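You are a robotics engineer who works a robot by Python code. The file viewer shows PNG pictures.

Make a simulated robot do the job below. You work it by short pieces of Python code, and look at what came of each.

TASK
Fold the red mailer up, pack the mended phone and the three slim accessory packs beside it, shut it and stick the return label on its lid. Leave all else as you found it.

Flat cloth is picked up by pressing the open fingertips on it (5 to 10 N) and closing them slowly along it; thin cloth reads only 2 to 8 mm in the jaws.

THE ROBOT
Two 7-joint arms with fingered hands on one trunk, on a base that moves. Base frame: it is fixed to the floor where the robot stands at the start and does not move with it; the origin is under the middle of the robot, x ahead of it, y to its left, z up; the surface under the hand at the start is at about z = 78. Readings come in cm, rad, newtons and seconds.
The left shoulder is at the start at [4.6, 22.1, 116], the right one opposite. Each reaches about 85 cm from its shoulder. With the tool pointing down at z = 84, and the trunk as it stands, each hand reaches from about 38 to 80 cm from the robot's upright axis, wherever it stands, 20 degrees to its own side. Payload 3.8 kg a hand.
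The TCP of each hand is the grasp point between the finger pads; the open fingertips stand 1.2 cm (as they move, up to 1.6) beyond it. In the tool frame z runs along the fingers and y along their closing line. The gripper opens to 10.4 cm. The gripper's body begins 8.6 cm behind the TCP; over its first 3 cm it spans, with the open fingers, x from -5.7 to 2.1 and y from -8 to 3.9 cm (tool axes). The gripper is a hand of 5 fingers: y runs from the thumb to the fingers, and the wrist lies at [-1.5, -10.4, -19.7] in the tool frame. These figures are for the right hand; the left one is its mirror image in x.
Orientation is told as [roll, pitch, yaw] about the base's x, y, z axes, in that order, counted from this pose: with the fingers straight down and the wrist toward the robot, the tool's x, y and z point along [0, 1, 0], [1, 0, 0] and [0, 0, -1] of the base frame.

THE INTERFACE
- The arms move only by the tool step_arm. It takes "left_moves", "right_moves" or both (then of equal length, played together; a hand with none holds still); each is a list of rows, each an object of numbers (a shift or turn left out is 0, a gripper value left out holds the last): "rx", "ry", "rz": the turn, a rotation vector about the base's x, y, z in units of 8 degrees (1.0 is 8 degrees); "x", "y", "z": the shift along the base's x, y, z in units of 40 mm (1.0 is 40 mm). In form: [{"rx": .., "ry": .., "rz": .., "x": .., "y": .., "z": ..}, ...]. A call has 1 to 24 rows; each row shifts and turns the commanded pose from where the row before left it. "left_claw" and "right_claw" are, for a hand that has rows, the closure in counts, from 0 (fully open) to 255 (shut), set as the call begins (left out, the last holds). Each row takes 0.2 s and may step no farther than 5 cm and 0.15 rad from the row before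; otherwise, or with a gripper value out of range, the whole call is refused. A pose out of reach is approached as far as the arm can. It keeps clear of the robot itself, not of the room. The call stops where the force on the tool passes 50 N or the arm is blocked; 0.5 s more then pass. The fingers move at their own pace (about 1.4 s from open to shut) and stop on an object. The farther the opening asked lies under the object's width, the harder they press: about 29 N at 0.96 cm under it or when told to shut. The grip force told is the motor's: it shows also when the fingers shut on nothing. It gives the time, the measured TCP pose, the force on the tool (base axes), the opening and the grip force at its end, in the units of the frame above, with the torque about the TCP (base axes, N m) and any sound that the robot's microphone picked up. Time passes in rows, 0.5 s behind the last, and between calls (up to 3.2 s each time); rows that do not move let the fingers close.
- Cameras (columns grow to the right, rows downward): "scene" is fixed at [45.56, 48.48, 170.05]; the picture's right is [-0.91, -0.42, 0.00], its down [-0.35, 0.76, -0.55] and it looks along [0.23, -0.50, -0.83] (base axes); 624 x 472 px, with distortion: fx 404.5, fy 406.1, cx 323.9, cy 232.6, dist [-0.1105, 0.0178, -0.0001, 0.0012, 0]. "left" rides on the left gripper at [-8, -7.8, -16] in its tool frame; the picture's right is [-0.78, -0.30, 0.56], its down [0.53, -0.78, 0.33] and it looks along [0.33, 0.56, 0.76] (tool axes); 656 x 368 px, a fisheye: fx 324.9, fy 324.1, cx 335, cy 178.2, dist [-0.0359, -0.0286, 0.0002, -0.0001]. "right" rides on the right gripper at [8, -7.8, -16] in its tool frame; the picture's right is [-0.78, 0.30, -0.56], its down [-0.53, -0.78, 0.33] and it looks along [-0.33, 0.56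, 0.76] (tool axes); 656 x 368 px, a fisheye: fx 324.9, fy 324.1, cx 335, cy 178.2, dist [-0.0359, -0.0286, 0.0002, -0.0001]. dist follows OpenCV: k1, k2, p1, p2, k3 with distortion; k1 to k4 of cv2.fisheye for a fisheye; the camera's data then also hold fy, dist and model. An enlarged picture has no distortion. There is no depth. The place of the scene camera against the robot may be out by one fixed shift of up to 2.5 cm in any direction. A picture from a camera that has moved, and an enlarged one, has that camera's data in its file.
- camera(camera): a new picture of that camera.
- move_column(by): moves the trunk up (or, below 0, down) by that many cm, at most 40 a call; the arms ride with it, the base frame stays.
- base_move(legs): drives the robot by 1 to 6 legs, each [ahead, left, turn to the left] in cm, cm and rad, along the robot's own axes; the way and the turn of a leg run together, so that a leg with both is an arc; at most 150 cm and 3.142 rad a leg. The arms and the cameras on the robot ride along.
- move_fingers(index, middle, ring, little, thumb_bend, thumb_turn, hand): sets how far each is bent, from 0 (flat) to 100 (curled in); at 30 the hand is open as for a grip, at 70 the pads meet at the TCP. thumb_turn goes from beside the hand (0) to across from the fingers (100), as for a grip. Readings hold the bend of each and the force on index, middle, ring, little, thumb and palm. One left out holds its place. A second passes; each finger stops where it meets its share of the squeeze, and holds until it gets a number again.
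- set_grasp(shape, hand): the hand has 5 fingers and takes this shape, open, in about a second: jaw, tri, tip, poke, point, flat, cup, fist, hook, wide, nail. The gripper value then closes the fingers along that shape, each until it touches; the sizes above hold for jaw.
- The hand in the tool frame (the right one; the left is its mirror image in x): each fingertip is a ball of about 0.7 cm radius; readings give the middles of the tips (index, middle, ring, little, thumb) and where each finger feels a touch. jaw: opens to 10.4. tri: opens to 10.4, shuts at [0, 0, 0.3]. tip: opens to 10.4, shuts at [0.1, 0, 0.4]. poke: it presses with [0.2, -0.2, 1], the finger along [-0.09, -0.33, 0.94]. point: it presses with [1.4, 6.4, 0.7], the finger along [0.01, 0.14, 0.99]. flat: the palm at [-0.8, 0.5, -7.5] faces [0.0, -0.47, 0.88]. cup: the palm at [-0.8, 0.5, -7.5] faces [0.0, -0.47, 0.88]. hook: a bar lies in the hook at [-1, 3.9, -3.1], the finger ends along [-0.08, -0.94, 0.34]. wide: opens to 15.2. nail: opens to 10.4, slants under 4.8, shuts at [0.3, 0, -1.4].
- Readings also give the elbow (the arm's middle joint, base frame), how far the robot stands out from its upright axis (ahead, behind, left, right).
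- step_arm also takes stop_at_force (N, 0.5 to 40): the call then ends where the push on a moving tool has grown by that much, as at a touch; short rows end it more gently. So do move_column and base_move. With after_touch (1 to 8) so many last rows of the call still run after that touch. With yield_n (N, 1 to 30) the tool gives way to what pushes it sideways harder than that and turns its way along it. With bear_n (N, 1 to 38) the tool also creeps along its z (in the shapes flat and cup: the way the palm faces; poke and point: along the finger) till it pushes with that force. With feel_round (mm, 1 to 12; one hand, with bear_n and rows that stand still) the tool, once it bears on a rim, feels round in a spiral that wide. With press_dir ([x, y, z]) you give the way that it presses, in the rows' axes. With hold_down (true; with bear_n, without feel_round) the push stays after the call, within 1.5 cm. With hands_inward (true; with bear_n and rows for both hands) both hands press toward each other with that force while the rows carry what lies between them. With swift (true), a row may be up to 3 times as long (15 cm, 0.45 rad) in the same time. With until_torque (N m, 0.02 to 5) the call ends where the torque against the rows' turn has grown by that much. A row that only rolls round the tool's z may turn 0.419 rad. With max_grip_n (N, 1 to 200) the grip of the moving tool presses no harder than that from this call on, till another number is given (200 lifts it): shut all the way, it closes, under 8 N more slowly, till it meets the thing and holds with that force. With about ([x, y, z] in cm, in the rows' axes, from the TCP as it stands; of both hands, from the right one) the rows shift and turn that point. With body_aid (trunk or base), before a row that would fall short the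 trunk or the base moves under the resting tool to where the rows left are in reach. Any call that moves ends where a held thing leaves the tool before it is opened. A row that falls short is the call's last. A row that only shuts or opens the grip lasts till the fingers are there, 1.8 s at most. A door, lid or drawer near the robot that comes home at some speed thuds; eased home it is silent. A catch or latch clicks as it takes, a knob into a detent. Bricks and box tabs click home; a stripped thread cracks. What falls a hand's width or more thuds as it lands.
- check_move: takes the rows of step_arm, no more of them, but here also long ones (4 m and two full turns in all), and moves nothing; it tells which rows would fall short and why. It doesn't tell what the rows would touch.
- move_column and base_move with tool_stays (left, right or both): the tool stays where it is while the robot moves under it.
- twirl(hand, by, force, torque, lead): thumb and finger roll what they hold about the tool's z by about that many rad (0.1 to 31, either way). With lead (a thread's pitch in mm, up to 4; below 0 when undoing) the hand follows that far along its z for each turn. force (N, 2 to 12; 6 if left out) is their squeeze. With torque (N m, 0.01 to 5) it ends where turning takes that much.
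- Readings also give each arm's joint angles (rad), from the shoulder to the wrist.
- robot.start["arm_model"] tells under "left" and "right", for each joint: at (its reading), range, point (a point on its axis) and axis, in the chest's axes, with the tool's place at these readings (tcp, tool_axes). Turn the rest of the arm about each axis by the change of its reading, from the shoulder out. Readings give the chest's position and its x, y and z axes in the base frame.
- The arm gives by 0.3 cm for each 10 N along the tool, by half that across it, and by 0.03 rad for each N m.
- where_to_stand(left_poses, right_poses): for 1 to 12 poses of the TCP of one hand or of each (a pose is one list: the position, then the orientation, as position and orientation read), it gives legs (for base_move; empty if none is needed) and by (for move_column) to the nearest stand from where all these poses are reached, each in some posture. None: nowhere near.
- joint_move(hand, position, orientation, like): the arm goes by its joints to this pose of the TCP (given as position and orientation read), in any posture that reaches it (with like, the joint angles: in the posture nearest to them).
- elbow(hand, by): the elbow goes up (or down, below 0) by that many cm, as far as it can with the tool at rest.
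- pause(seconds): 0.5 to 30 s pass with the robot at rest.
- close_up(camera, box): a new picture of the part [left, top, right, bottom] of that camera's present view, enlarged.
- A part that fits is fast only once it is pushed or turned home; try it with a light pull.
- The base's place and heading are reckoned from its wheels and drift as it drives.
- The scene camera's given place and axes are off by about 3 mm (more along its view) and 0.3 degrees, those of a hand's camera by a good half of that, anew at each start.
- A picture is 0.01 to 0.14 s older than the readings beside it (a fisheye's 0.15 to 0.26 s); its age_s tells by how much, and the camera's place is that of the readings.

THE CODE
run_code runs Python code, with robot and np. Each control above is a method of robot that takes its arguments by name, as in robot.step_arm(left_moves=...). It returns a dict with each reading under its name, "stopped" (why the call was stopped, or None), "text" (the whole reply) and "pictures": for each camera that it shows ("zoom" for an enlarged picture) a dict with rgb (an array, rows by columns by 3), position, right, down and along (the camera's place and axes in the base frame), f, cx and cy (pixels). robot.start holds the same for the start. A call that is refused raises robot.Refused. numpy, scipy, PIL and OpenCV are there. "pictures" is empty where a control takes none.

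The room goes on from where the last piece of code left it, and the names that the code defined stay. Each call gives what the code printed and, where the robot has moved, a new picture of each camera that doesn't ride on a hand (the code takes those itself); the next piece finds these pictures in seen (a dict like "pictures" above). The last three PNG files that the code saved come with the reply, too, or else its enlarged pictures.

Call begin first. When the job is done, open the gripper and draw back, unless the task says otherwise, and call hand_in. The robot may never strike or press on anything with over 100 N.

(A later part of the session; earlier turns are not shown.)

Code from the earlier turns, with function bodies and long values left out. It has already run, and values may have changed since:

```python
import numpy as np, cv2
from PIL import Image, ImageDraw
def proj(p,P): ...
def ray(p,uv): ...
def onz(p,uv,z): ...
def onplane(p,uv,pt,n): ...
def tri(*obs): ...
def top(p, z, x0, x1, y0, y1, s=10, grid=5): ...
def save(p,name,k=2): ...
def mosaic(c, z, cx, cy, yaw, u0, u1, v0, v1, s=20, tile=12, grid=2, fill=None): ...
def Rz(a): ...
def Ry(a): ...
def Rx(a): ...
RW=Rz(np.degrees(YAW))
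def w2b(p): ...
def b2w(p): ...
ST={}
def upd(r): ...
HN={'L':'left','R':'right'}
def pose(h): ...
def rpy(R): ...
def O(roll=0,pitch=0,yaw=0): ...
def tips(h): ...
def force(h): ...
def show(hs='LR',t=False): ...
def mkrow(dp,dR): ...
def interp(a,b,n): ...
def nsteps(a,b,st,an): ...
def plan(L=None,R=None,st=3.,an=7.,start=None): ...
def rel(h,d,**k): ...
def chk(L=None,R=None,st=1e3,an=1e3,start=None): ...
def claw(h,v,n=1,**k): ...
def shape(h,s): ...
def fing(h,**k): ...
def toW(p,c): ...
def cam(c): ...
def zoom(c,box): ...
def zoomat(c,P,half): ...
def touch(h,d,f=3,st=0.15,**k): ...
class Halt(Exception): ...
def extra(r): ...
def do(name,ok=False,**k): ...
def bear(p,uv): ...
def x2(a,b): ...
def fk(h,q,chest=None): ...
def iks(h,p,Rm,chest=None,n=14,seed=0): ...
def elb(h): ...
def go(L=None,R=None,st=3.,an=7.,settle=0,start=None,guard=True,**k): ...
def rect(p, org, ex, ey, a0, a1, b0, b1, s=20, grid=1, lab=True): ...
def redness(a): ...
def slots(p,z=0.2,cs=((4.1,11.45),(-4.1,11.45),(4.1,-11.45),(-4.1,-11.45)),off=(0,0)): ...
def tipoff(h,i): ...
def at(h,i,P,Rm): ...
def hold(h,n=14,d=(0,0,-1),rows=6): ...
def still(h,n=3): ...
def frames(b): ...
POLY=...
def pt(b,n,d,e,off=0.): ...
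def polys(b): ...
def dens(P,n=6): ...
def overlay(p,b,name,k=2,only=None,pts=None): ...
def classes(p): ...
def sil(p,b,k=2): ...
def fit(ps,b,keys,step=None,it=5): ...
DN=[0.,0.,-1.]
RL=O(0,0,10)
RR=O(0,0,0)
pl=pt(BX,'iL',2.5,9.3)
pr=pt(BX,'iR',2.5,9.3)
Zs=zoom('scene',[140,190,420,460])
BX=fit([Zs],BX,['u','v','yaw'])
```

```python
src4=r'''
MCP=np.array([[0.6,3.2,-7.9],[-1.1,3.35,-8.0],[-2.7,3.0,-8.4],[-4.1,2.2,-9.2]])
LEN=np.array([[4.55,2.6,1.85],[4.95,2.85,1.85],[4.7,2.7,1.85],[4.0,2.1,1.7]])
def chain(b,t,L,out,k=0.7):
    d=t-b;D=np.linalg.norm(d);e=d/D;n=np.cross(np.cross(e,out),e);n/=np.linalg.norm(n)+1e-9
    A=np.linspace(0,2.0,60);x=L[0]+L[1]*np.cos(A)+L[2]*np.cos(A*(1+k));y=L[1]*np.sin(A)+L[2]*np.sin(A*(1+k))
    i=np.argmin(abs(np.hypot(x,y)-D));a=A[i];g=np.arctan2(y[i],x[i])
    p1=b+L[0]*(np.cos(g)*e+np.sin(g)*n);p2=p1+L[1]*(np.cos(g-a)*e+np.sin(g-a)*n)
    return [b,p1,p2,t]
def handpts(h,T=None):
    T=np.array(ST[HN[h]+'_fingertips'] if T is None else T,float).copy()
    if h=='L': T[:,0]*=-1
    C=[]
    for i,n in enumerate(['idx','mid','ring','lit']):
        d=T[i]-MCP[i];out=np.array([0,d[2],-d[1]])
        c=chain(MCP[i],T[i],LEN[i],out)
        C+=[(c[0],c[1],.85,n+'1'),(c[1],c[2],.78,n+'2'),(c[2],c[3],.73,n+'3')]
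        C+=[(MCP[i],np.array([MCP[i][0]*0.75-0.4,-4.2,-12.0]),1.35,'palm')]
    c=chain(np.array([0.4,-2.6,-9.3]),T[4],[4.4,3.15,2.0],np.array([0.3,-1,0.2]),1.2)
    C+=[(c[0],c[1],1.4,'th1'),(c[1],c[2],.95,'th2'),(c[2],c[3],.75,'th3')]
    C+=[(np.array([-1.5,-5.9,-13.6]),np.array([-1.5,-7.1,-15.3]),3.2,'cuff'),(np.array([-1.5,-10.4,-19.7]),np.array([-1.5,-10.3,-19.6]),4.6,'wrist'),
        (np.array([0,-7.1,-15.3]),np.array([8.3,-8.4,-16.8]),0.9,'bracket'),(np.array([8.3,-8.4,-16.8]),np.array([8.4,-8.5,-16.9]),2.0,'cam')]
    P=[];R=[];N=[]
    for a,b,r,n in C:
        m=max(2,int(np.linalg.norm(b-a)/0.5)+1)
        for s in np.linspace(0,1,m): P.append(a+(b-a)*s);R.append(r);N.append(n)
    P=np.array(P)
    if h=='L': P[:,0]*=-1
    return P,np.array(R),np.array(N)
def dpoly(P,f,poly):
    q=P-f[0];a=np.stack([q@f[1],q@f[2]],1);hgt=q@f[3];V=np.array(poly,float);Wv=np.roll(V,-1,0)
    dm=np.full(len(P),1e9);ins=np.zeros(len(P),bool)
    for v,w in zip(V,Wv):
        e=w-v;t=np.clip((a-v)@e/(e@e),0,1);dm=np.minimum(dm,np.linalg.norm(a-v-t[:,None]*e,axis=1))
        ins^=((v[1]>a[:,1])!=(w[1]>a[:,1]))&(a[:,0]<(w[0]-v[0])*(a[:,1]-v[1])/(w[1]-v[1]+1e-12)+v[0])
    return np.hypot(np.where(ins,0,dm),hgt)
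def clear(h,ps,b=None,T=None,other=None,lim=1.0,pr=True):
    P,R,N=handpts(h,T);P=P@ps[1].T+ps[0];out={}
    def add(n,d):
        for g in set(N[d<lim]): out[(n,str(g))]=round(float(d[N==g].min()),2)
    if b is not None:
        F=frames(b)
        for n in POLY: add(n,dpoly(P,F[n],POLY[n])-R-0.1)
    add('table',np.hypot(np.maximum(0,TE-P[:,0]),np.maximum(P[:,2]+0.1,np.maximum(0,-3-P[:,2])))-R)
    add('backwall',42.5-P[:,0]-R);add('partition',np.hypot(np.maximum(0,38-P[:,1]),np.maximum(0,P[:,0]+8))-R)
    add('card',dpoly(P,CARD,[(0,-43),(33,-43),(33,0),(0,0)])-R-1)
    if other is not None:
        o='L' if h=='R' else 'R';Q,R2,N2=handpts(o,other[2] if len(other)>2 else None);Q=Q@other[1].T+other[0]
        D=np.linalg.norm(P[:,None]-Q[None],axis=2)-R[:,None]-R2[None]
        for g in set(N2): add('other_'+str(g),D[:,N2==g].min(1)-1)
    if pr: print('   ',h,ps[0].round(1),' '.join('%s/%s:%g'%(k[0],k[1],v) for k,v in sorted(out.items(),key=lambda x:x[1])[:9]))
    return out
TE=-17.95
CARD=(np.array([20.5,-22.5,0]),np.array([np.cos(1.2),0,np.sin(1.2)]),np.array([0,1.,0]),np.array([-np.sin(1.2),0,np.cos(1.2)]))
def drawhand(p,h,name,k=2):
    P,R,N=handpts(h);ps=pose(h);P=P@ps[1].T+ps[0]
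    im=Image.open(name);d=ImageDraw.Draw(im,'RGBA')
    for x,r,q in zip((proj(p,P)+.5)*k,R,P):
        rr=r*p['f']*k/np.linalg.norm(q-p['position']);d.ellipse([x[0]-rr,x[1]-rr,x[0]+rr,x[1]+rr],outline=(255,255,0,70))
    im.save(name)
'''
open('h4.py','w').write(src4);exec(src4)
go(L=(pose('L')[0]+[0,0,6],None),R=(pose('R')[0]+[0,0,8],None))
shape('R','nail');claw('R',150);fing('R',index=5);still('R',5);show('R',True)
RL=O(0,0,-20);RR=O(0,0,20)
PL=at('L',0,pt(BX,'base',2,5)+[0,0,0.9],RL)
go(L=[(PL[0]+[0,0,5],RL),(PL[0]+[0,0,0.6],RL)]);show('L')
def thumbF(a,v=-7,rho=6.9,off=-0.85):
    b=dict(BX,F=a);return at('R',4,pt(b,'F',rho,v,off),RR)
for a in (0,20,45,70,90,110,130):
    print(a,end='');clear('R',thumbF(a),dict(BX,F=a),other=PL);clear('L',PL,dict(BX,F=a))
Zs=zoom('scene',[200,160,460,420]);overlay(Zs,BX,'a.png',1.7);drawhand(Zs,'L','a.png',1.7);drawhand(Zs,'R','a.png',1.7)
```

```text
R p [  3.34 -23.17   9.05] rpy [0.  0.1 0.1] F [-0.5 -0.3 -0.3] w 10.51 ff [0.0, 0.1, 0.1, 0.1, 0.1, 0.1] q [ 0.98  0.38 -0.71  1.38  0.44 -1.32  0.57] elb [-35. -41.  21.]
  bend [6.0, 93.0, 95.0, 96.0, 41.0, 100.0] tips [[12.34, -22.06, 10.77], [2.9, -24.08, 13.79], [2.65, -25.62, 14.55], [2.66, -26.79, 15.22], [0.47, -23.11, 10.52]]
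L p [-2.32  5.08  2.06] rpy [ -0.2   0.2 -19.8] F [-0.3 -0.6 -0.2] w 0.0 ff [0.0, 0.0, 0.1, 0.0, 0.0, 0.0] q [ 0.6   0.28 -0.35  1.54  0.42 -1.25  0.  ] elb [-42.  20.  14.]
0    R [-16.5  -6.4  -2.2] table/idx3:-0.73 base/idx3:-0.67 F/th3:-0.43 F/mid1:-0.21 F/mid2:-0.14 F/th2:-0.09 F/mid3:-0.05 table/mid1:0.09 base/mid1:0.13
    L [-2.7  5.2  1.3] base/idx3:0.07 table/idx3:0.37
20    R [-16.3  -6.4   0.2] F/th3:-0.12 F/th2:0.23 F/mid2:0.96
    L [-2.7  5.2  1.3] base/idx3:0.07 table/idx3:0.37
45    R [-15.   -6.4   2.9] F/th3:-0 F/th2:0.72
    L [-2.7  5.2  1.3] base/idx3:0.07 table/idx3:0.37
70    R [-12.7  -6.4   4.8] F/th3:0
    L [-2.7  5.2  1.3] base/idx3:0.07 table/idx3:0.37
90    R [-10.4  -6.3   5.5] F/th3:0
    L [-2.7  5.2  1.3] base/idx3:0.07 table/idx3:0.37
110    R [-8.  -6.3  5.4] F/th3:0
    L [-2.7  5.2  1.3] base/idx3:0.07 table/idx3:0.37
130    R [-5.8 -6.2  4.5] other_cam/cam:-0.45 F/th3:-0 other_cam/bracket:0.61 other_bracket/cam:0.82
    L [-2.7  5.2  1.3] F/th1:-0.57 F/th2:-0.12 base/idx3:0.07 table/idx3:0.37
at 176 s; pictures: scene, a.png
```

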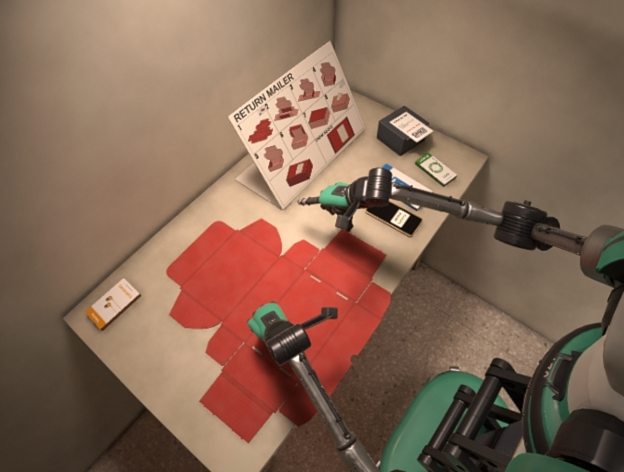

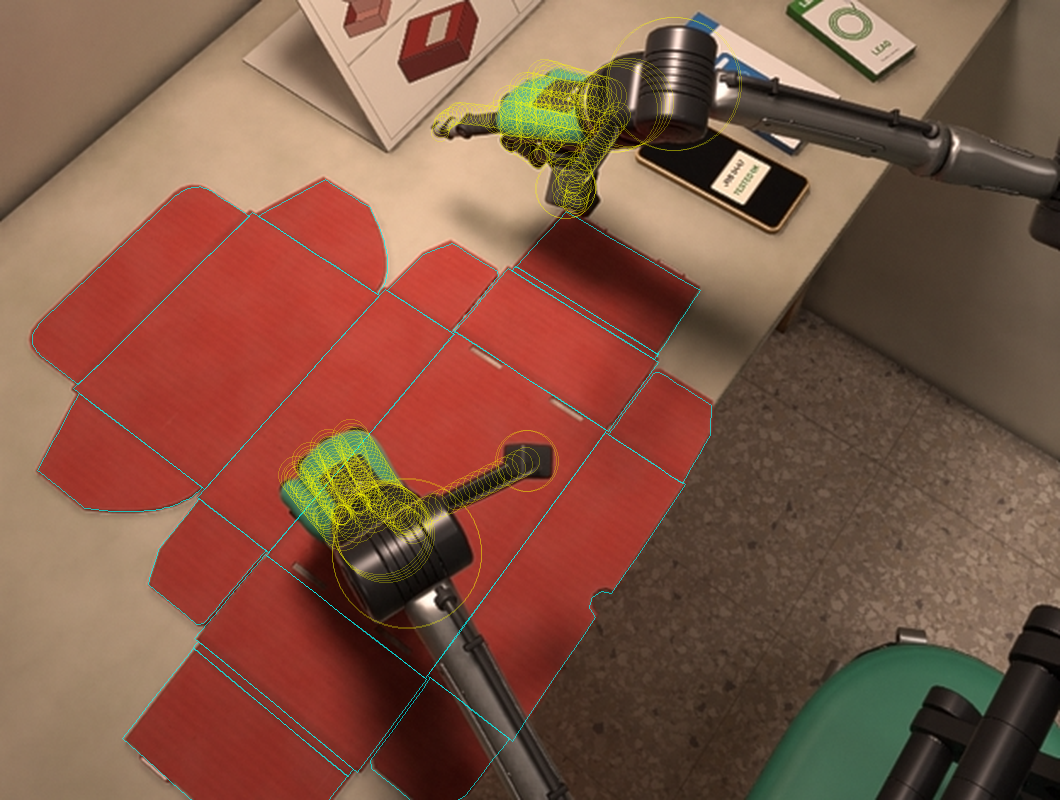

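```python
RL=O(0,0,-20);RR=O(0,-17,20)
PL=at('L',0,pt(BX,'base',3.5,5)+[0,0,0.9],RL)
go(L=[(PL[0]+[0,0,0.6],RL)]);touch('L',[0,0,-1.2],3,0.12);hold('L',16)
def mf(h): return (np.array(ST[HN[h]+'_mean force'])@RW).round(2)
_do=do
QUIET=[True]
def extra(r):
    out=[]
    for l in r['text'].split('\n'):
        if l.startswith(('left_position','left_orient','left_ft','left_torque','left_grip','left_shape','left_bend','left_finger f','left_fingertips','left_joint','left_elbow','right_position','right_orient','right_ft','right_torque','right_grip','right_shape','right_bend','right_finger f','right_fingertips','right_joint','right_elbow','clock','trunk travel','robot x','stands out','chest ','stops so far','at ','left joints allow','right joints allow')): continue
        if 'mean force' in l or '_touch:' in l or 'still pressing' in l: continue
        out.append(l.replace('; the commanded pose now lies on the row\'s line, as far along as the tool got','').replace('the force on the tool changed by as much as was asked','touch'))
    return ' | '.join(out)
def tch(h):
    t=ST.get(HN[h]+'_touch');p,Rm=pose(h)
    return [(i,(Rm@np.array(x,float)+p).round(1).tolist()) for i,x in enumerate(t or []) if x is not None and not isinstance(x,str)]
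def upd(r):
    for k in ('left_touch','right_touch','left_mean force','right_mean force'): ST.pop(k,None)
    ST.update({k:v for k,v in r.items() if k!='pictures'}); return r
P0=pt(BX,'F',6.8,-7,-1.3)
way=[at('R',4,P0+[-2.8,0,7],RR),at('R',4,P0+[-2.8,0,0],RR),at('R',4,P0,RR)]
for w in way: clear('R',w,BX,other=PL)
go(R=way[0]);go(R=way[1],st=1,stop_at_force=4);go(R=way[2],st=0.5,stop_at_force=4);show('R',True)
for a in (5,12,20,30,45):
    go(R=thumbF(a,rho=6.8),st=0.5,settle=3);print(a,mf('R'),ST['right_finger forces'],tch('R'),mf('L'))
Zs=zoom('scene',[200,220,420,440]);BX['F']=45
BX=fit([Zs],BX,['u','v','yaw','F','eFL','eFR'])
overlay(Zs,BX,'a.png',1.7);save(cam('right'),'b.png')
```

```text
[step_arm] left_touch: [[-0.54, 0.39, 1.15], -, -, -, -] | stopped in row 7 (left hand): the force on the tool changed by as much as was asked
  off L [-0.07  0.09  0.76] 0.1 deg
[step_arm] left_mean force: [1.23, 0.91, 12.88] | left_still pressing with: 16 | left_touch: [[-0.45, 0.21, 1.03], -, -, -, -]
    R [-18.9  -6.3   5.2] 
    R [-18.9  -6.3  -1.8] F/mid2:0.33 F/mid3:0.38 table/mid2:0.9 F/ring2:0.93 F/ring3:0.98
    R [-16.1  -6.3  -1.8] F/th3:0.21 F/th2:0.27 F/mid2:0.33 F/mid3:0.38 table/th3:0.38 table/mid2:0.63 table/mid3:0.68 F/ring2:0.93 F/ring3:0.98
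R p [-16.2   -6.43  -1.6 ] rpy [ -0.1 -17.1  20.1] F [0.4 0.7 0.4] w 10.71 ff [0.1, 0.0, 0.0, 0.0, 0.0, 0.0] q [ 0.49  0.45 -1.06  1.92 -0.17 -1.03  0.92] elb [-46. -42.  13.]
  bend [3.0, 93.0, 95.0, 96.0, 41.0, 100.0] tips [[-8.88, -2.53, 2.89], [-17.6, -7.91, 2.8], [-17.51, -9.52, 3.45], [-17.29, -10.68, 4.1], [-19.2, -7.46, -1.05]]
5 [-0.16 -0.54 -1.29] [0.0, 0.0, 0.0, 0.0, 1.1, 0.0] [(4, [-19.4, -7.3, 0.3])] [-0.73  1.22 14.94]
12 [-0.87  0.68 -3.02] [0.0, 0.0, 0.0, 0.0, 3.1, 0.0] [(4, [-19.0, -7.3, 1.2])] [ 0.06  1.21 15.74]
20 [ 0.01  0.63 -3.55] [0.1, 0.0, 0.1, 0.1, 3.3, 0.0] [(4, [-18.9, -7.5, 2.4])] [-3.02  2.15 17.96]
30 [-1.55 -1.53 -3.25] [0.0, 0.1, 0.0, 0.1, 3.7, 0.0] [(4, [-18.5, -7.4, 3.5])] [-3.03  1.92 17.38]
45 [-3.16 -2.26 -3.52] [0.0, 0.0, 0.0, 0.0, 4.4, 0.0] [(4, [-17.5, -7.3, 4.6])] [-2.56  1.   17.83]
fit 32.3 {'u': -4.12, 'v': -0.31, 'yaw': 2.88, 'F': 24.38, 'eFL': 4.38, 'eFR': 20.0}
at 197 s; pictures: scene, a.png, b.png
```

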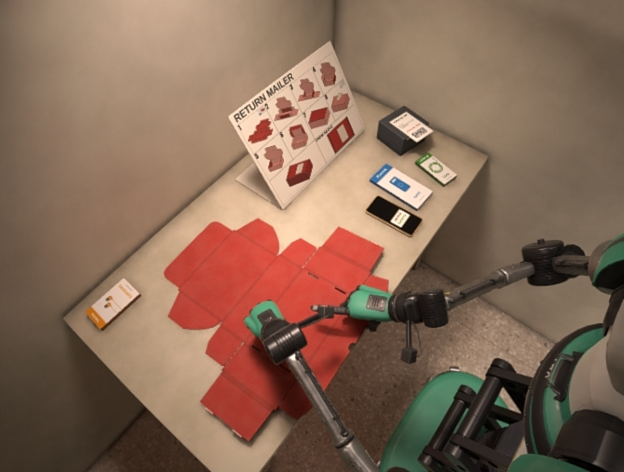

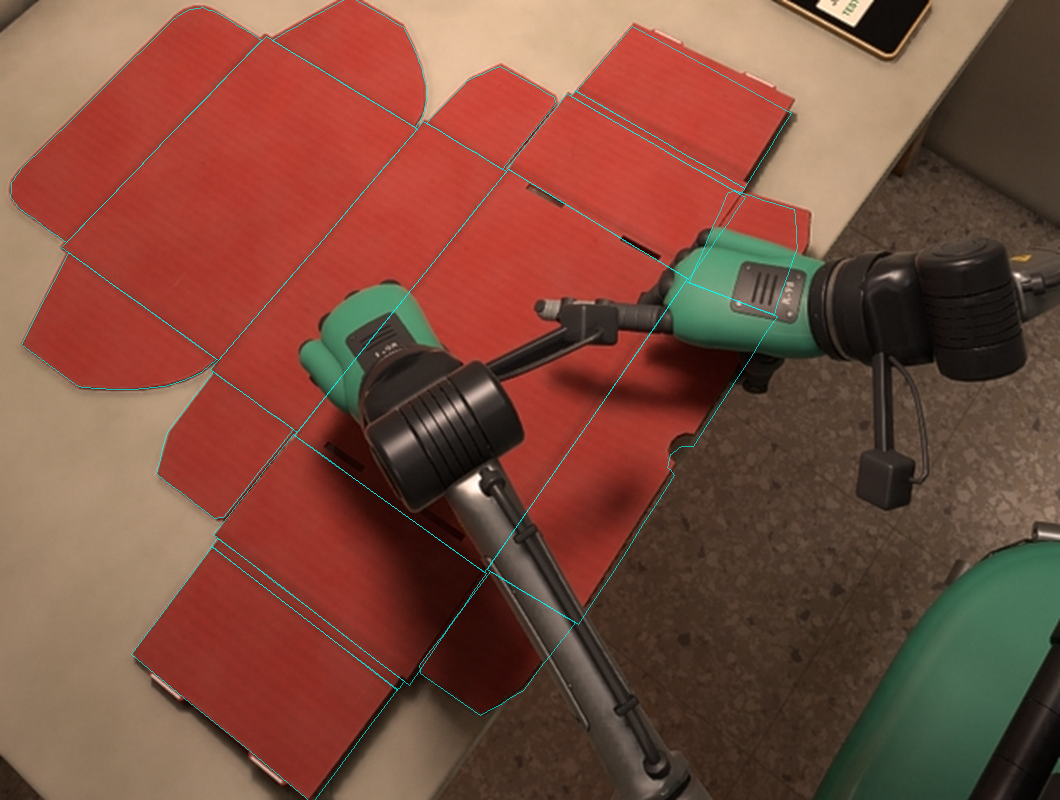

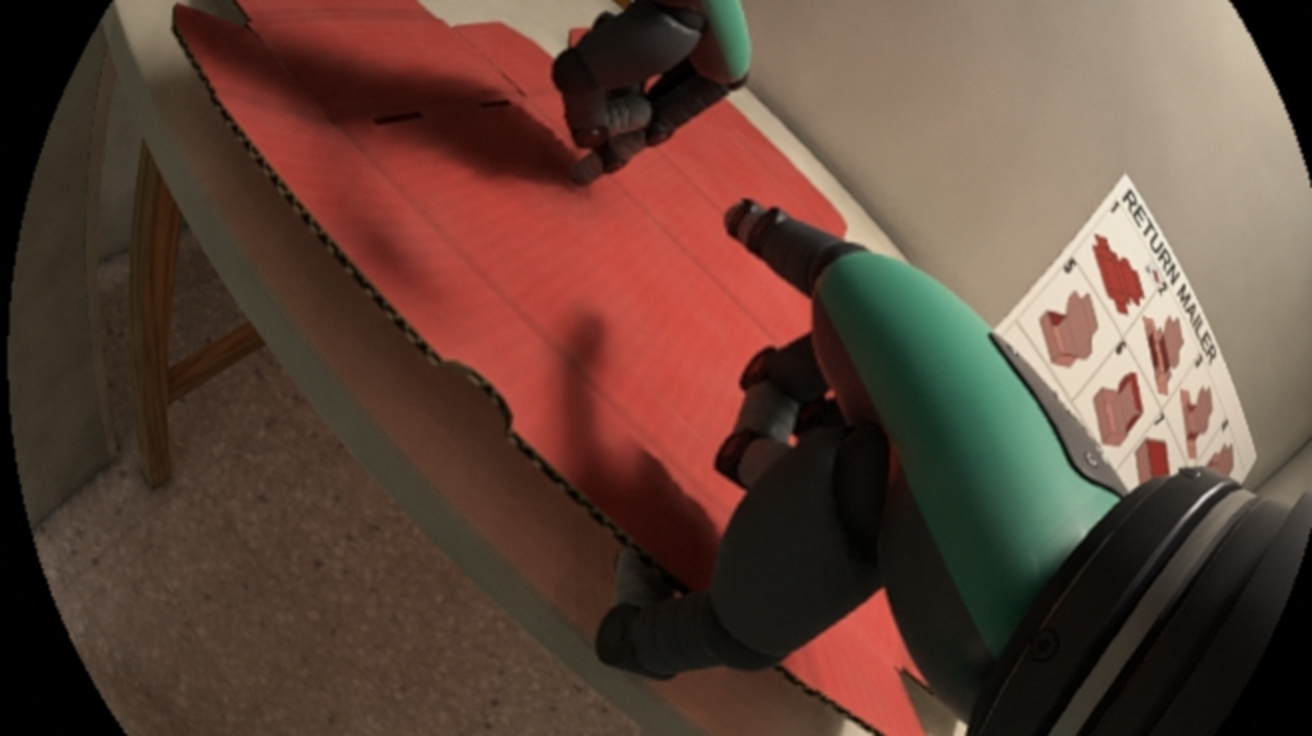

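```python
BX.update(F=0,eFL=0,eFR=0,u=-4.3,yaw=2.3,v=-0.2)
go(R=[thumbF(a,rho=6.8) for a in (30,20,10,0)]+[at('R',4,pt(BX,'F',6.8,-7,-1.2),RR)],st=0.6,settle=3);print(mf('R'),tch('R'))
rel('L',[0,0,2.5])
Zs=zoom('scene',[160,190,420,450])
BX=fit([Zs],BX,['u','v','yaw']);BX=fit([Zs,cam('right')],BX,['F'],step={'F':4})
overlay(Zs,BX,'a.png',1.7);overlay(cam('right'),BX,'b.png')
RL=O(0,0,-40)
PL=at('L',0,pt(BX,'base',-1.2,5)+[0,0,0.9],RL)
for a in (20,45,70,90,100,110):
    print(a,end='');clear('R',thumbF(a),dict(BX,F=a),other=PL);clear('L',PL,dict(BX,F=a))
go(L=(PL[0]+[0,0,2],RL));show()
```

```text
off R [-0.15  0.15  1.44] 0.6 deg
[-9.61 -3.7  24.76] [(4, [-18.1, -8.0, 0.1])]
  off L [-0.21  0.12 -1.18] 0.5 deg
fit 29.0 {'u': -4.11, 'v': -0.45, 'yaw': 3.55}
fit 38.9 {'F': 7.25}
20    R [-15.4  -7.4   0.9] F/th3:-0 F/th2:0.63
    L [-5.6  4.7  1.3] base/idx3:0.07 table/idx3:0.37
45    R [-14.1  -7.3   3.7] F/th3:-0
    L [-5.6  4.7  1.3] base/idx3:0.07 table/idx3:0.37
70    R [-11.8  -7.1   5.6] F/th3:0
    L [-5.6  4.7  1.3] base/idx3:0.07 table/idx3:0.37
90    R [-9.5 -7.   6.3] F/th3:-0
    L [-5.6  4.7  1.3] base/idx3:0.07 table/idx3:0.37
100    R [-8.3 -6.9  6.3] F/th3:0
    L [-5.6  4.7  1.3] F/th1:0.06 base/idx3:0.07 table/idx3:0.37 F/th2:0.51
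110    R [-7.1 -6.8  6.2] F/th3:-0
    L [-5.6  4.7  1.3] F/th1:-1.16 F/th2:-0.71 base/idx3:0.07 table/idx3:0.37
L p [-5.63  4.72  3.31] rpy [  0.5   0.2 -40.3] F [ 0.6 -0.7  0.1] w 0.0 ff [0.0, 0.0, 0.0, 0.1, 0.0, 0.0] q [ 0.59  0.37 -0.35  1.6   0.71 -1.3  -0.34] elb [-42.  23.  14.]
R p [-15.57  -6.6   -0.06] rpy [  0.1 -16.4  20.2] F [-11.5  -3.7  25.2] w 10.5 ff [0.1, 0.0, 0.0, 0.0, 28.2, 0.1] q [ 0.52  0.44 -1.03  1.94 -0.1  -1.06  0.87] elb [-46. -42.  13.]
at 203 s; pictures: scene, a.png, b.png
```

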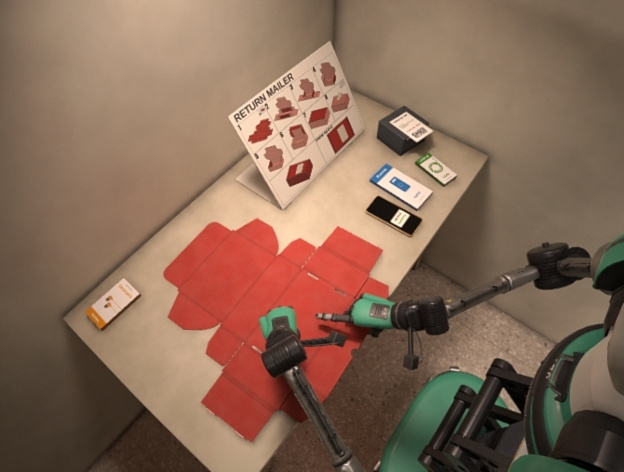

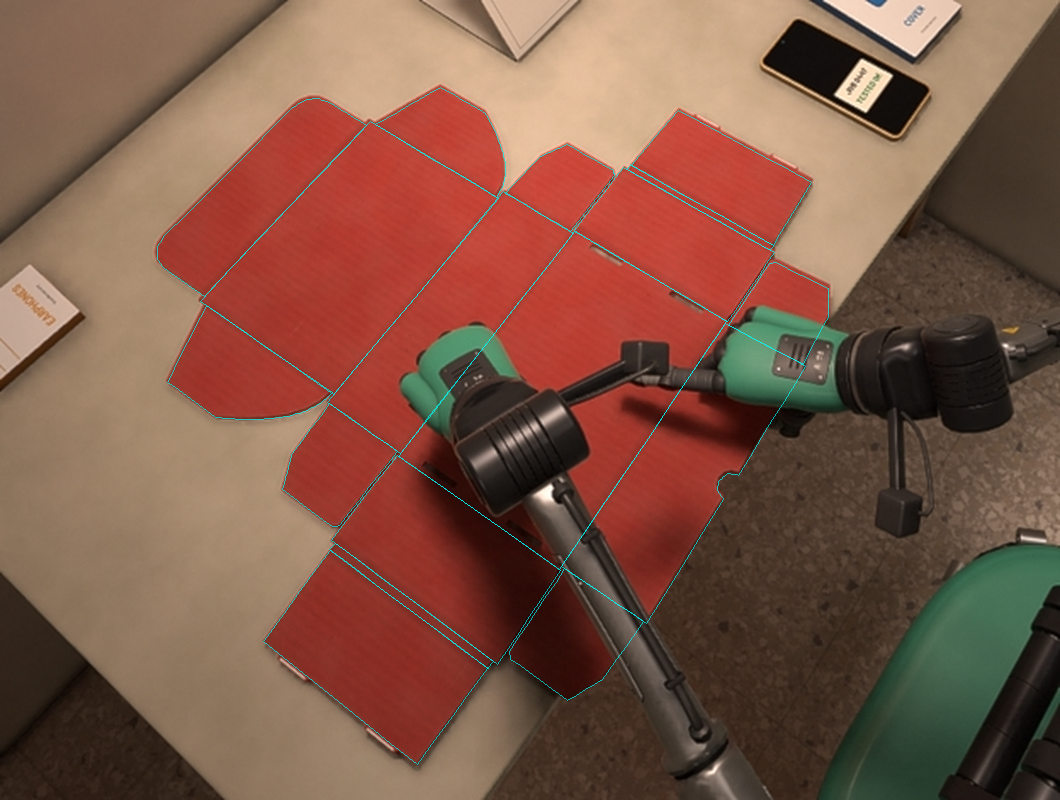

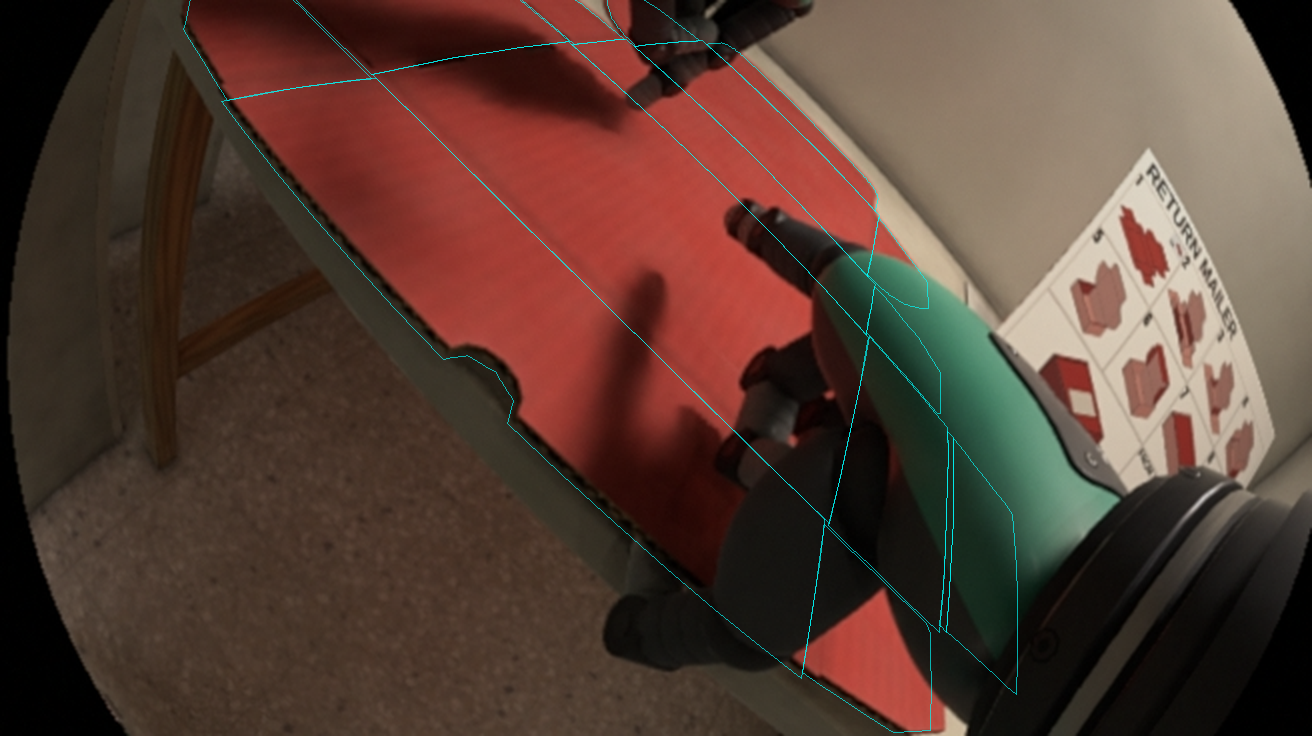

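```python
rel('R',[0,0,1.5],settle=3);print(mf('R'),tch('R'));show('R',True)
go(L=(PL[0]+[0,0,1.2],RL));touch('L',[0,0,-1.8],3,0.12);hold('L',22,rows=8)
Zs=zoom('scene',[160,190,420,450]);BX=fit([Zs],BX,['u','v','yaw'])
for a in (20,30,40,50,60,70,80,90,97):
    go(R=thumbF(a,rho=6.9),st=0.5,settle=3,stop_at_force=12);print(a,mf('R'),ST['right_finger forces'],tch('R'),mf('L'))
    if ST['stopped']: break
Zs=zoom('scene',[200,220,420,440]);BX['F']=a
BX=fit([Zs],BX,['u','v','yaw','F'])
overlay(Zs,BX,'a.png',1.7);overlay(cam('right'),BX,'b.png')
```

```text
off R [ 0.32 -0.1  -1.3 ] 0.2 deg
[-1.72 -0.11  2.73] [(4, [-18.1, -8.0, 0.1])]
R p [-15.25  -6.71   0.14] rpy [  0.  -16.5  20.1] F [-0.5  0.5  3.3] w 10.66 ff [0.0, 0.0, 0.0, 0.0, 3.3, 0.1] q [ 0.51  0.44 -1.03  1.95 -0.11 -1.07  0.87] elb [-46. -42.  13.]
  bend [3.0, 93.0, 95.0, 96.0, 42.0, 100.0] tips [[-7.89, -2.8, 4.55], [-16.61, -8.17, 4.56], [-16.52, -9.78, 5.21], [-16.29, -10.94, 5.86], [-18.33, -7.67, 0.76]]
[step_arm] stopped in row 13 (left hand): touch
  off L [0.01 0.13 0.75] 0.1 deg
fit 27.0 {'u': -3.92, 'v': -0.45, 'yaw': 3.67}
20 [-1.67  1.67 -3.09] [0.0, 0.0, 0.1, 0.0, 3.4, 0.0] [(4, [-18.1, -8.1, 2.1])] [-0.93  1.3  23.02]
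30 [-1.06  1.38 -4.53] [0.1, 0.0, 0.0, 0.0, 4.3, 0.1] [(4, [-17.2, -8.4, 3.4])] [-2.03  0.97 23.13]
40 [-0.97  1.3  -4.92] [0.0, 0.0, 0.0, 0.0, 3.9, 0.0] [(4, [-16.9, -8.4, 4.2])] [-2.33  1.49 23.48]
50 [-2.44  0.24 -3.6 ] [0.0, 0.0, 0.0, 0.0, 4.0, 0.0] [(4, [-15.8, -8.3, 5.3])] [ 2.22 -0.57 21.86]
60 [-2.34 -0.54 -3.69] [0.1, 0.0, 0.1, 0.0, 3.9, 0.0] [(4, [-14.9, -8.1, 6.0])] [ 3.13 -0.81 21.2 ]
70 [-2.29 -0.04 -2.97] [0.0, 0.0, 0.1, 0.0, 2.9, 0.0] [(4, [-14.1, -8.1, 6.5])] [ 1.29  0.16 22.46]
80 [-3.58  0.3  -1.46] [0.0, 0.0, 0.1, 0.1, 3.7, 0.0] [(4, [-12.7, -8.2, 6.6])] [-0.91  1.7  22.95]
90 [-3.91 -0.6  -1.91] [0.1, 0.0, 0.0, 0.0, 3.6, 0.0] [(4, [-11.3, -8.1, 6.2])] [-2.27  1.59 23.09]
97 [-3.51  0.08 -1.01] [0.0, 0.0, 0.0, 0.0, 3.0, 0.0] [(4, [-10.3, -7.9, 6.4])] [ 1.52 -0.48 21.09]
fit 29.4 {'u': -3.8, 'v': -0.57, 'yaw': 4.42, 'F': 97}
at 224 s; pictures: scene, a.png, b.png
```

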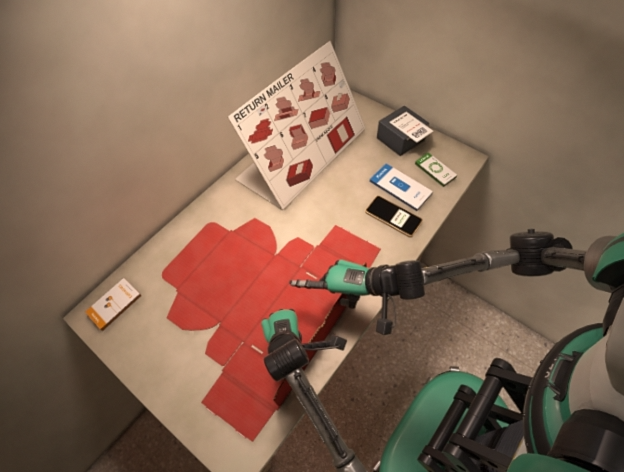

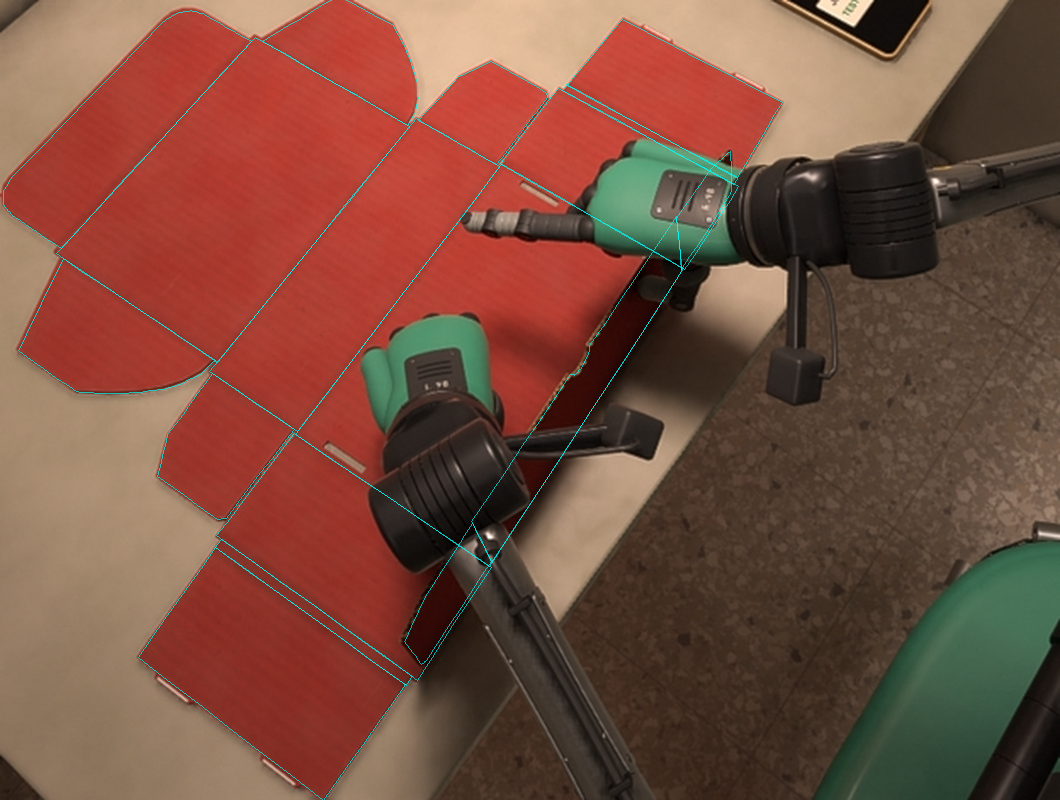

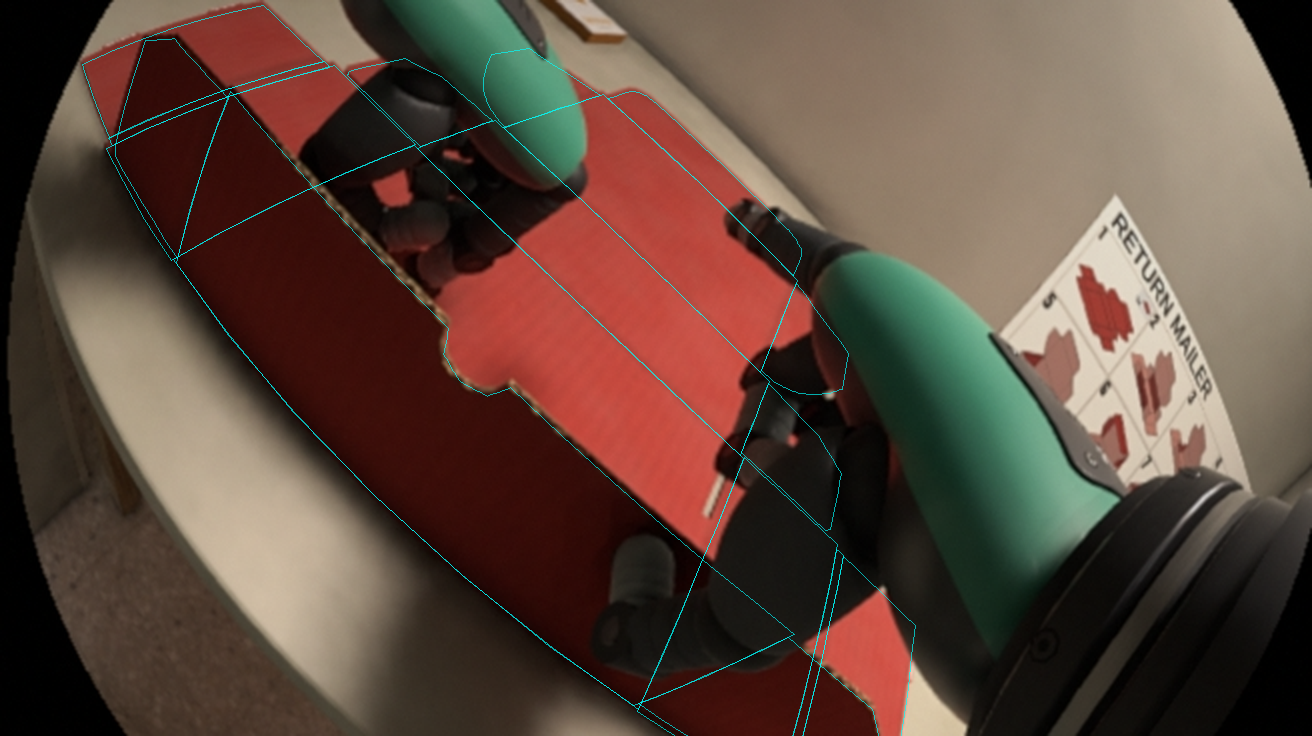

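```python
for a in (90,83,76,69,62,50,40):
    go(R=thumbF(a,rho=6.9),st=0.5,settle=3,stop_at_force=12);print(a,mf('R'),ST['right_finger forces'],tch('R'),mf('L'))
    if ST['right_finger forces'][4]<0.15: break
go(R=thumbF(a-12,rho=6.9),st=0.5)
Zs=zoom('scene',[200,220,420,440]);BX['F']=a
overlay(Zs,BX,'a.png',1.7);overlay(cam('right'),BX,'b.png')
```

```text
90 [-2.07  0.79  0.61] [0.0, 0.0, 0.0, 0.0, 2.0, 0.0] [(4, [-10.9, -8.3, 6.4])] [ 4.69 -2.24 20.5 ]
83 [-1.47 -0.17  0.42] [0.0, 0.1, 0.0, 0.1, 1.6, 0.1] [(4, [-12.0, -8.5, 6.3])] [ 2.45 -0.33 22.61]
76 [-1.17 -0.19 -0.27] [0.0, 0.0, 0.0, 0.0, 1.5, 0.0] [(4, [-12.7, -8.3, 6.4])] [-0.67  1.15 22.76]
69 [-0.09  0.19  0.17] [0.0, 0.0, 0.0, 0.0, 0.3, 0.0] [(4, [-13.4, -8.4, 6.5])] [-2.93  1.01 23.46]
62 [-0.3  -0.07  0.16] [0.0, 0.0, 0.1, 0.0, 0.0, 0.0] [] [-1.93  1.07 22.99]
at 234 s; pictures: scene, a.png, b.png
```

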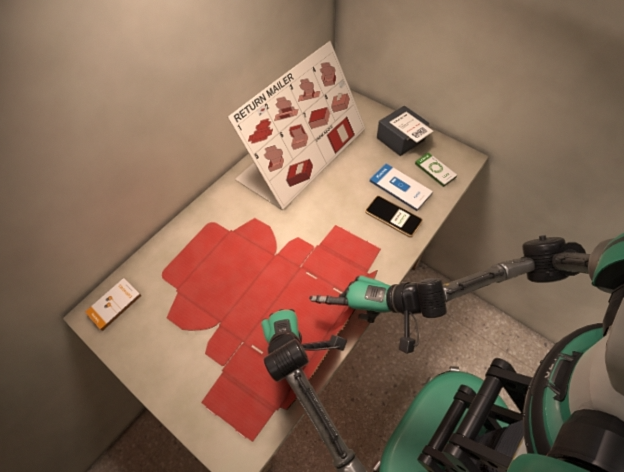

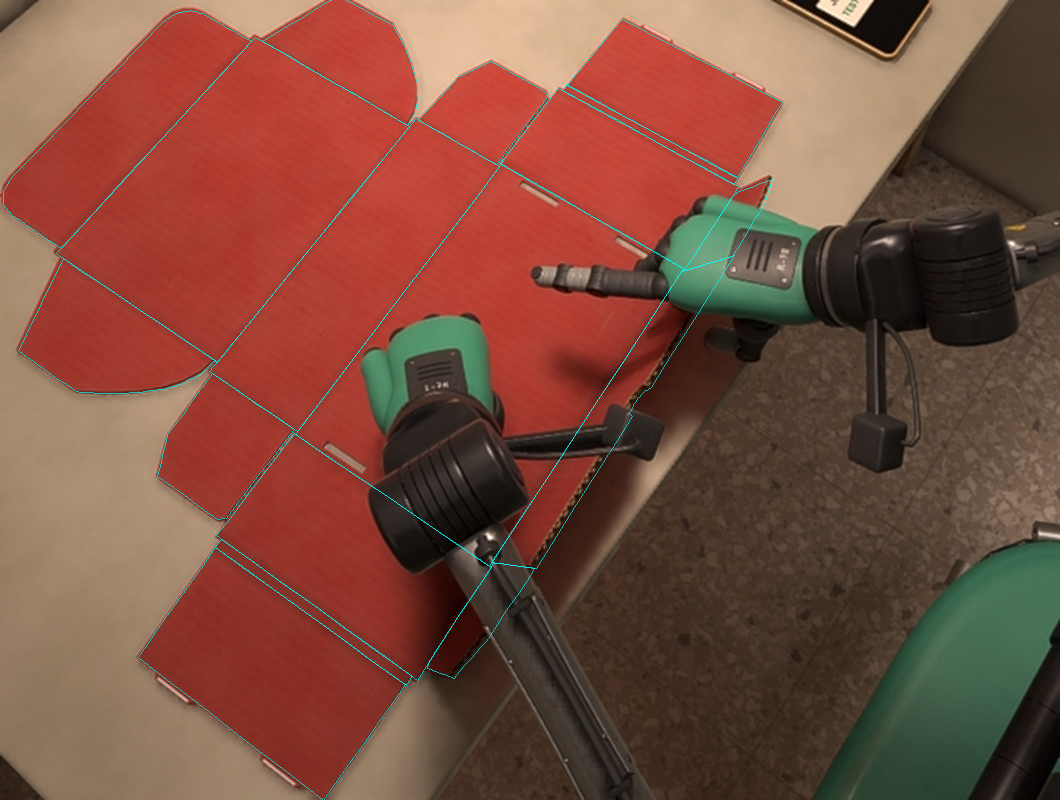

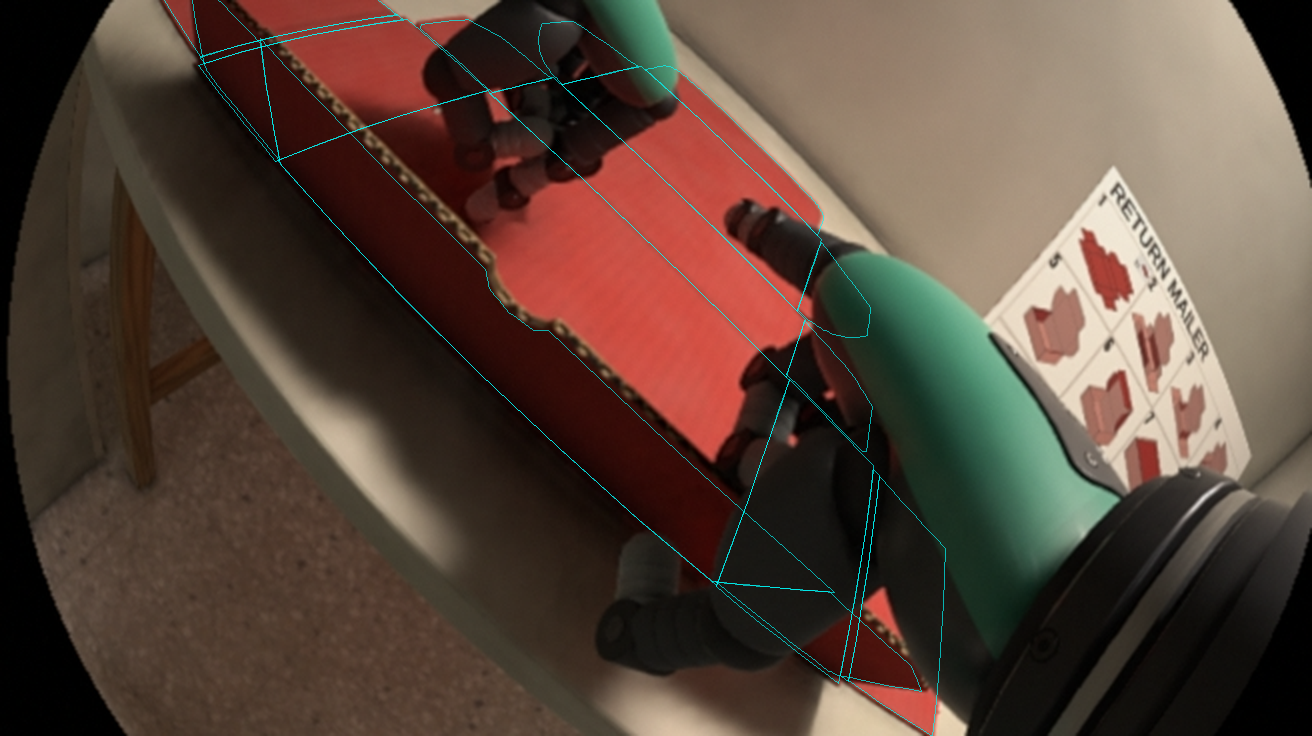

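```python
go(R=[(pose('R')[0]+[-1,0,7],None),([-8,-26,16],O(0,0,10))])
rel('L',[0,0,2]);go(L=([-6,5,13],O(0,-10,-15)))
Zs=zoom('scene',[160,190,420,450]);BX['F']=65
BX=fit([Zs,cam('left'),cam('right')],BX,['u','v','yaw','F'],step={'F':4})
shape('R','jaw');shape('L','tip');claw('L',255,n=6,max_grip_n=10);show(t=True)
def tiltb(t,Fw,sag=10):
    # blank tipped up about the front crease
    b=dict(BX);c=pt(BX,'F',0,0);b['tilt']=-t;b['F']=Fw+t;b['K']=-sag
    d=c-pt(b,'F',0,0);b['u']+=d[0];b['v']+=d[1];b['z']+=d[2];return b
def fork(b,t=6,e=-11.5,phi=25,yaw=-8,roll=75,off=-0.9): return at('R',0,pt(b,'lid',t,e,off),O(roll,phi,yaw))
bt=tiltb(22,23);print(pt(bt,'lid',6,-11.5),pt(bt,'tuck',7,0))
for e in (-22,-16,-11.5): clear('R',fork(bt,e=e,off=-1.8),bt)
for K,phi in ((25,25),(40,22),(60,15),(80,5),(100,-5)):
    b=dict(BX,K=K,lid=12,fR=5);print(K,end='');clear('R',fork(b,phi=phi),b)
way=[([8,-27,12],O(50,10,0)),fork(bt,e=-22,off=-1.8),fork(bt,off=-1.8)]+[fork(dict(BX,K=K,lid=12),phi=phi) for K,phi in ((25,25),(40,22),(60,15),(80,5),(100,-5))]
print(chk(R=way))
overlay(Zs,BX,'a.png',1.7)
```

```text
off L [-0.24  0.14 -1.56] 1.2 deg
fit 111.1 {'u': -3.74, 'v': -0.51, 'yaw': 4.42, 'F': 48.25}
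L p [-5.94  5.04 12.92] rpy [ -0.2 -10.2 -15.1] F [-0.5  1.2  0.2] w 0.0 ff [0.0, 0.1, 0.1, 0.0, 0.0, 0.1] q [ 0.51  0.34 -0.28  1.98  0.36 -1.4   0.18] elb [-44.  22.  13.]
  bend [71.0, 100.0, 100.0, 100.0, 71.0, 100.0] tips [[-6.02, 4.12, 12.66], [-7.01, 6.31, 18.42], [-6.92, 7.93, 19.14], [-6.84, 9.09, 19.53], [-6.21, 5.32, 12.69]]
R p [ -7.89 -25.9   15.9 ] rpy [-0.2  0.1 10.4] F [-1.7 -0.3  1.2] w 9.86 ff [0.1, 0.0, 0.0, 0.0, 0.1, 0.0] q [ 0.83  0.67 -0.57  1.95  0.67 -1.53  0.52] elb [-40. -49.  21.]
  bend [31.0, 30.0, 30.0, 30.0, 33.0, 97.0] tips [[-2.47, -24.32, 15.49], [-1.85, -25.92, 15.52], [-1.64, -27.51, 15.75], [-1.44, -29.04, 17.82], [-13.78, -26.94, 15.72]]
[ 17.11 -10.43   8.78] [31.82  2.24 12.11]
    R [ 13.  -20.7   9. ] 
    R [ 12.5 -14.7   9. ] fR/idx2:0.66 fR/idx3:0.71
    R [ 12.2 -10.2   9. ] fR/idx1:-0.83 fR/idx2:-0.23 fR/idx3:0.68 fR/mid1:0.74 eKR/palm:0.82
25    R [ 11.9 -10.2   8.2] fR/idx1:-0.81 fR/idx2:-0.72 fR/mid1:-0.11 fR/idx3:0.06 lid/idx3:0.2 fR/ring1:0.6 fR/ring2:0.69 fR/mid2:0.84
40    R [  9.8 -10.4  10.9] fR/idx1:-0.84 fR/idx2:-0.68 fR/mid1:-0.37 fR/idx3:0.1 fR/ring1:0.12 fR/ring2:0.16 lid/idx3:0.2 fR/mid2:0.63 fR/lit3:0.66
60    R [  5.9 -10.6  13.2] fR/idx1:-0.94 fR/mid1:-0.64 fR/idx2:-0.57 fR/ring2:-0.45 fR/ring1:-0.33 fR/lit3:-0.04 fR/idx3:0.11 lid/idx3:0.2 fR/ring3:0.22
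80    R [  1.3 -11.   13.7] fR/mid1:-0.87 fR/idx1:-0.82 fR/ring2:-0.78 fR/lit3:-0.55 fR/ring1:-0.47 fR/idx2:-0.42 fR/ring3:-0.27 fR/idx3:0.11 fR/mid3:0.17
100    R [ -3.4 -11.3  12.6] fR/idx1:-0.89 fR/mid1:-0.88 fR/ring2:-0.85 fR/ring3:-0.69 fR/ring1:-0.45 fR/lit3:-0.32 fR/idx2:-0.15 fR/mid3:-0.11 fR/idx3:0.11
right hand would fall short: row 2, 3, 4 (row 2: the arm is stretched; short by 3.6 cm and 0.227 rad; another posture of the arm reaches the last pose; with body_aid the robot looks for a place from which the rows are in reach) | right fingertips at the last pose, as now bent (base frame): [[70.1, 6.0, 91.7], [70.3, 5.4, 90.1], [70.2, 4.7, 88.6], [69.3, 2.6, 87.6], [59.1, 9.6, 90.2]]
at 248 s; pictures: scene, a.png
```

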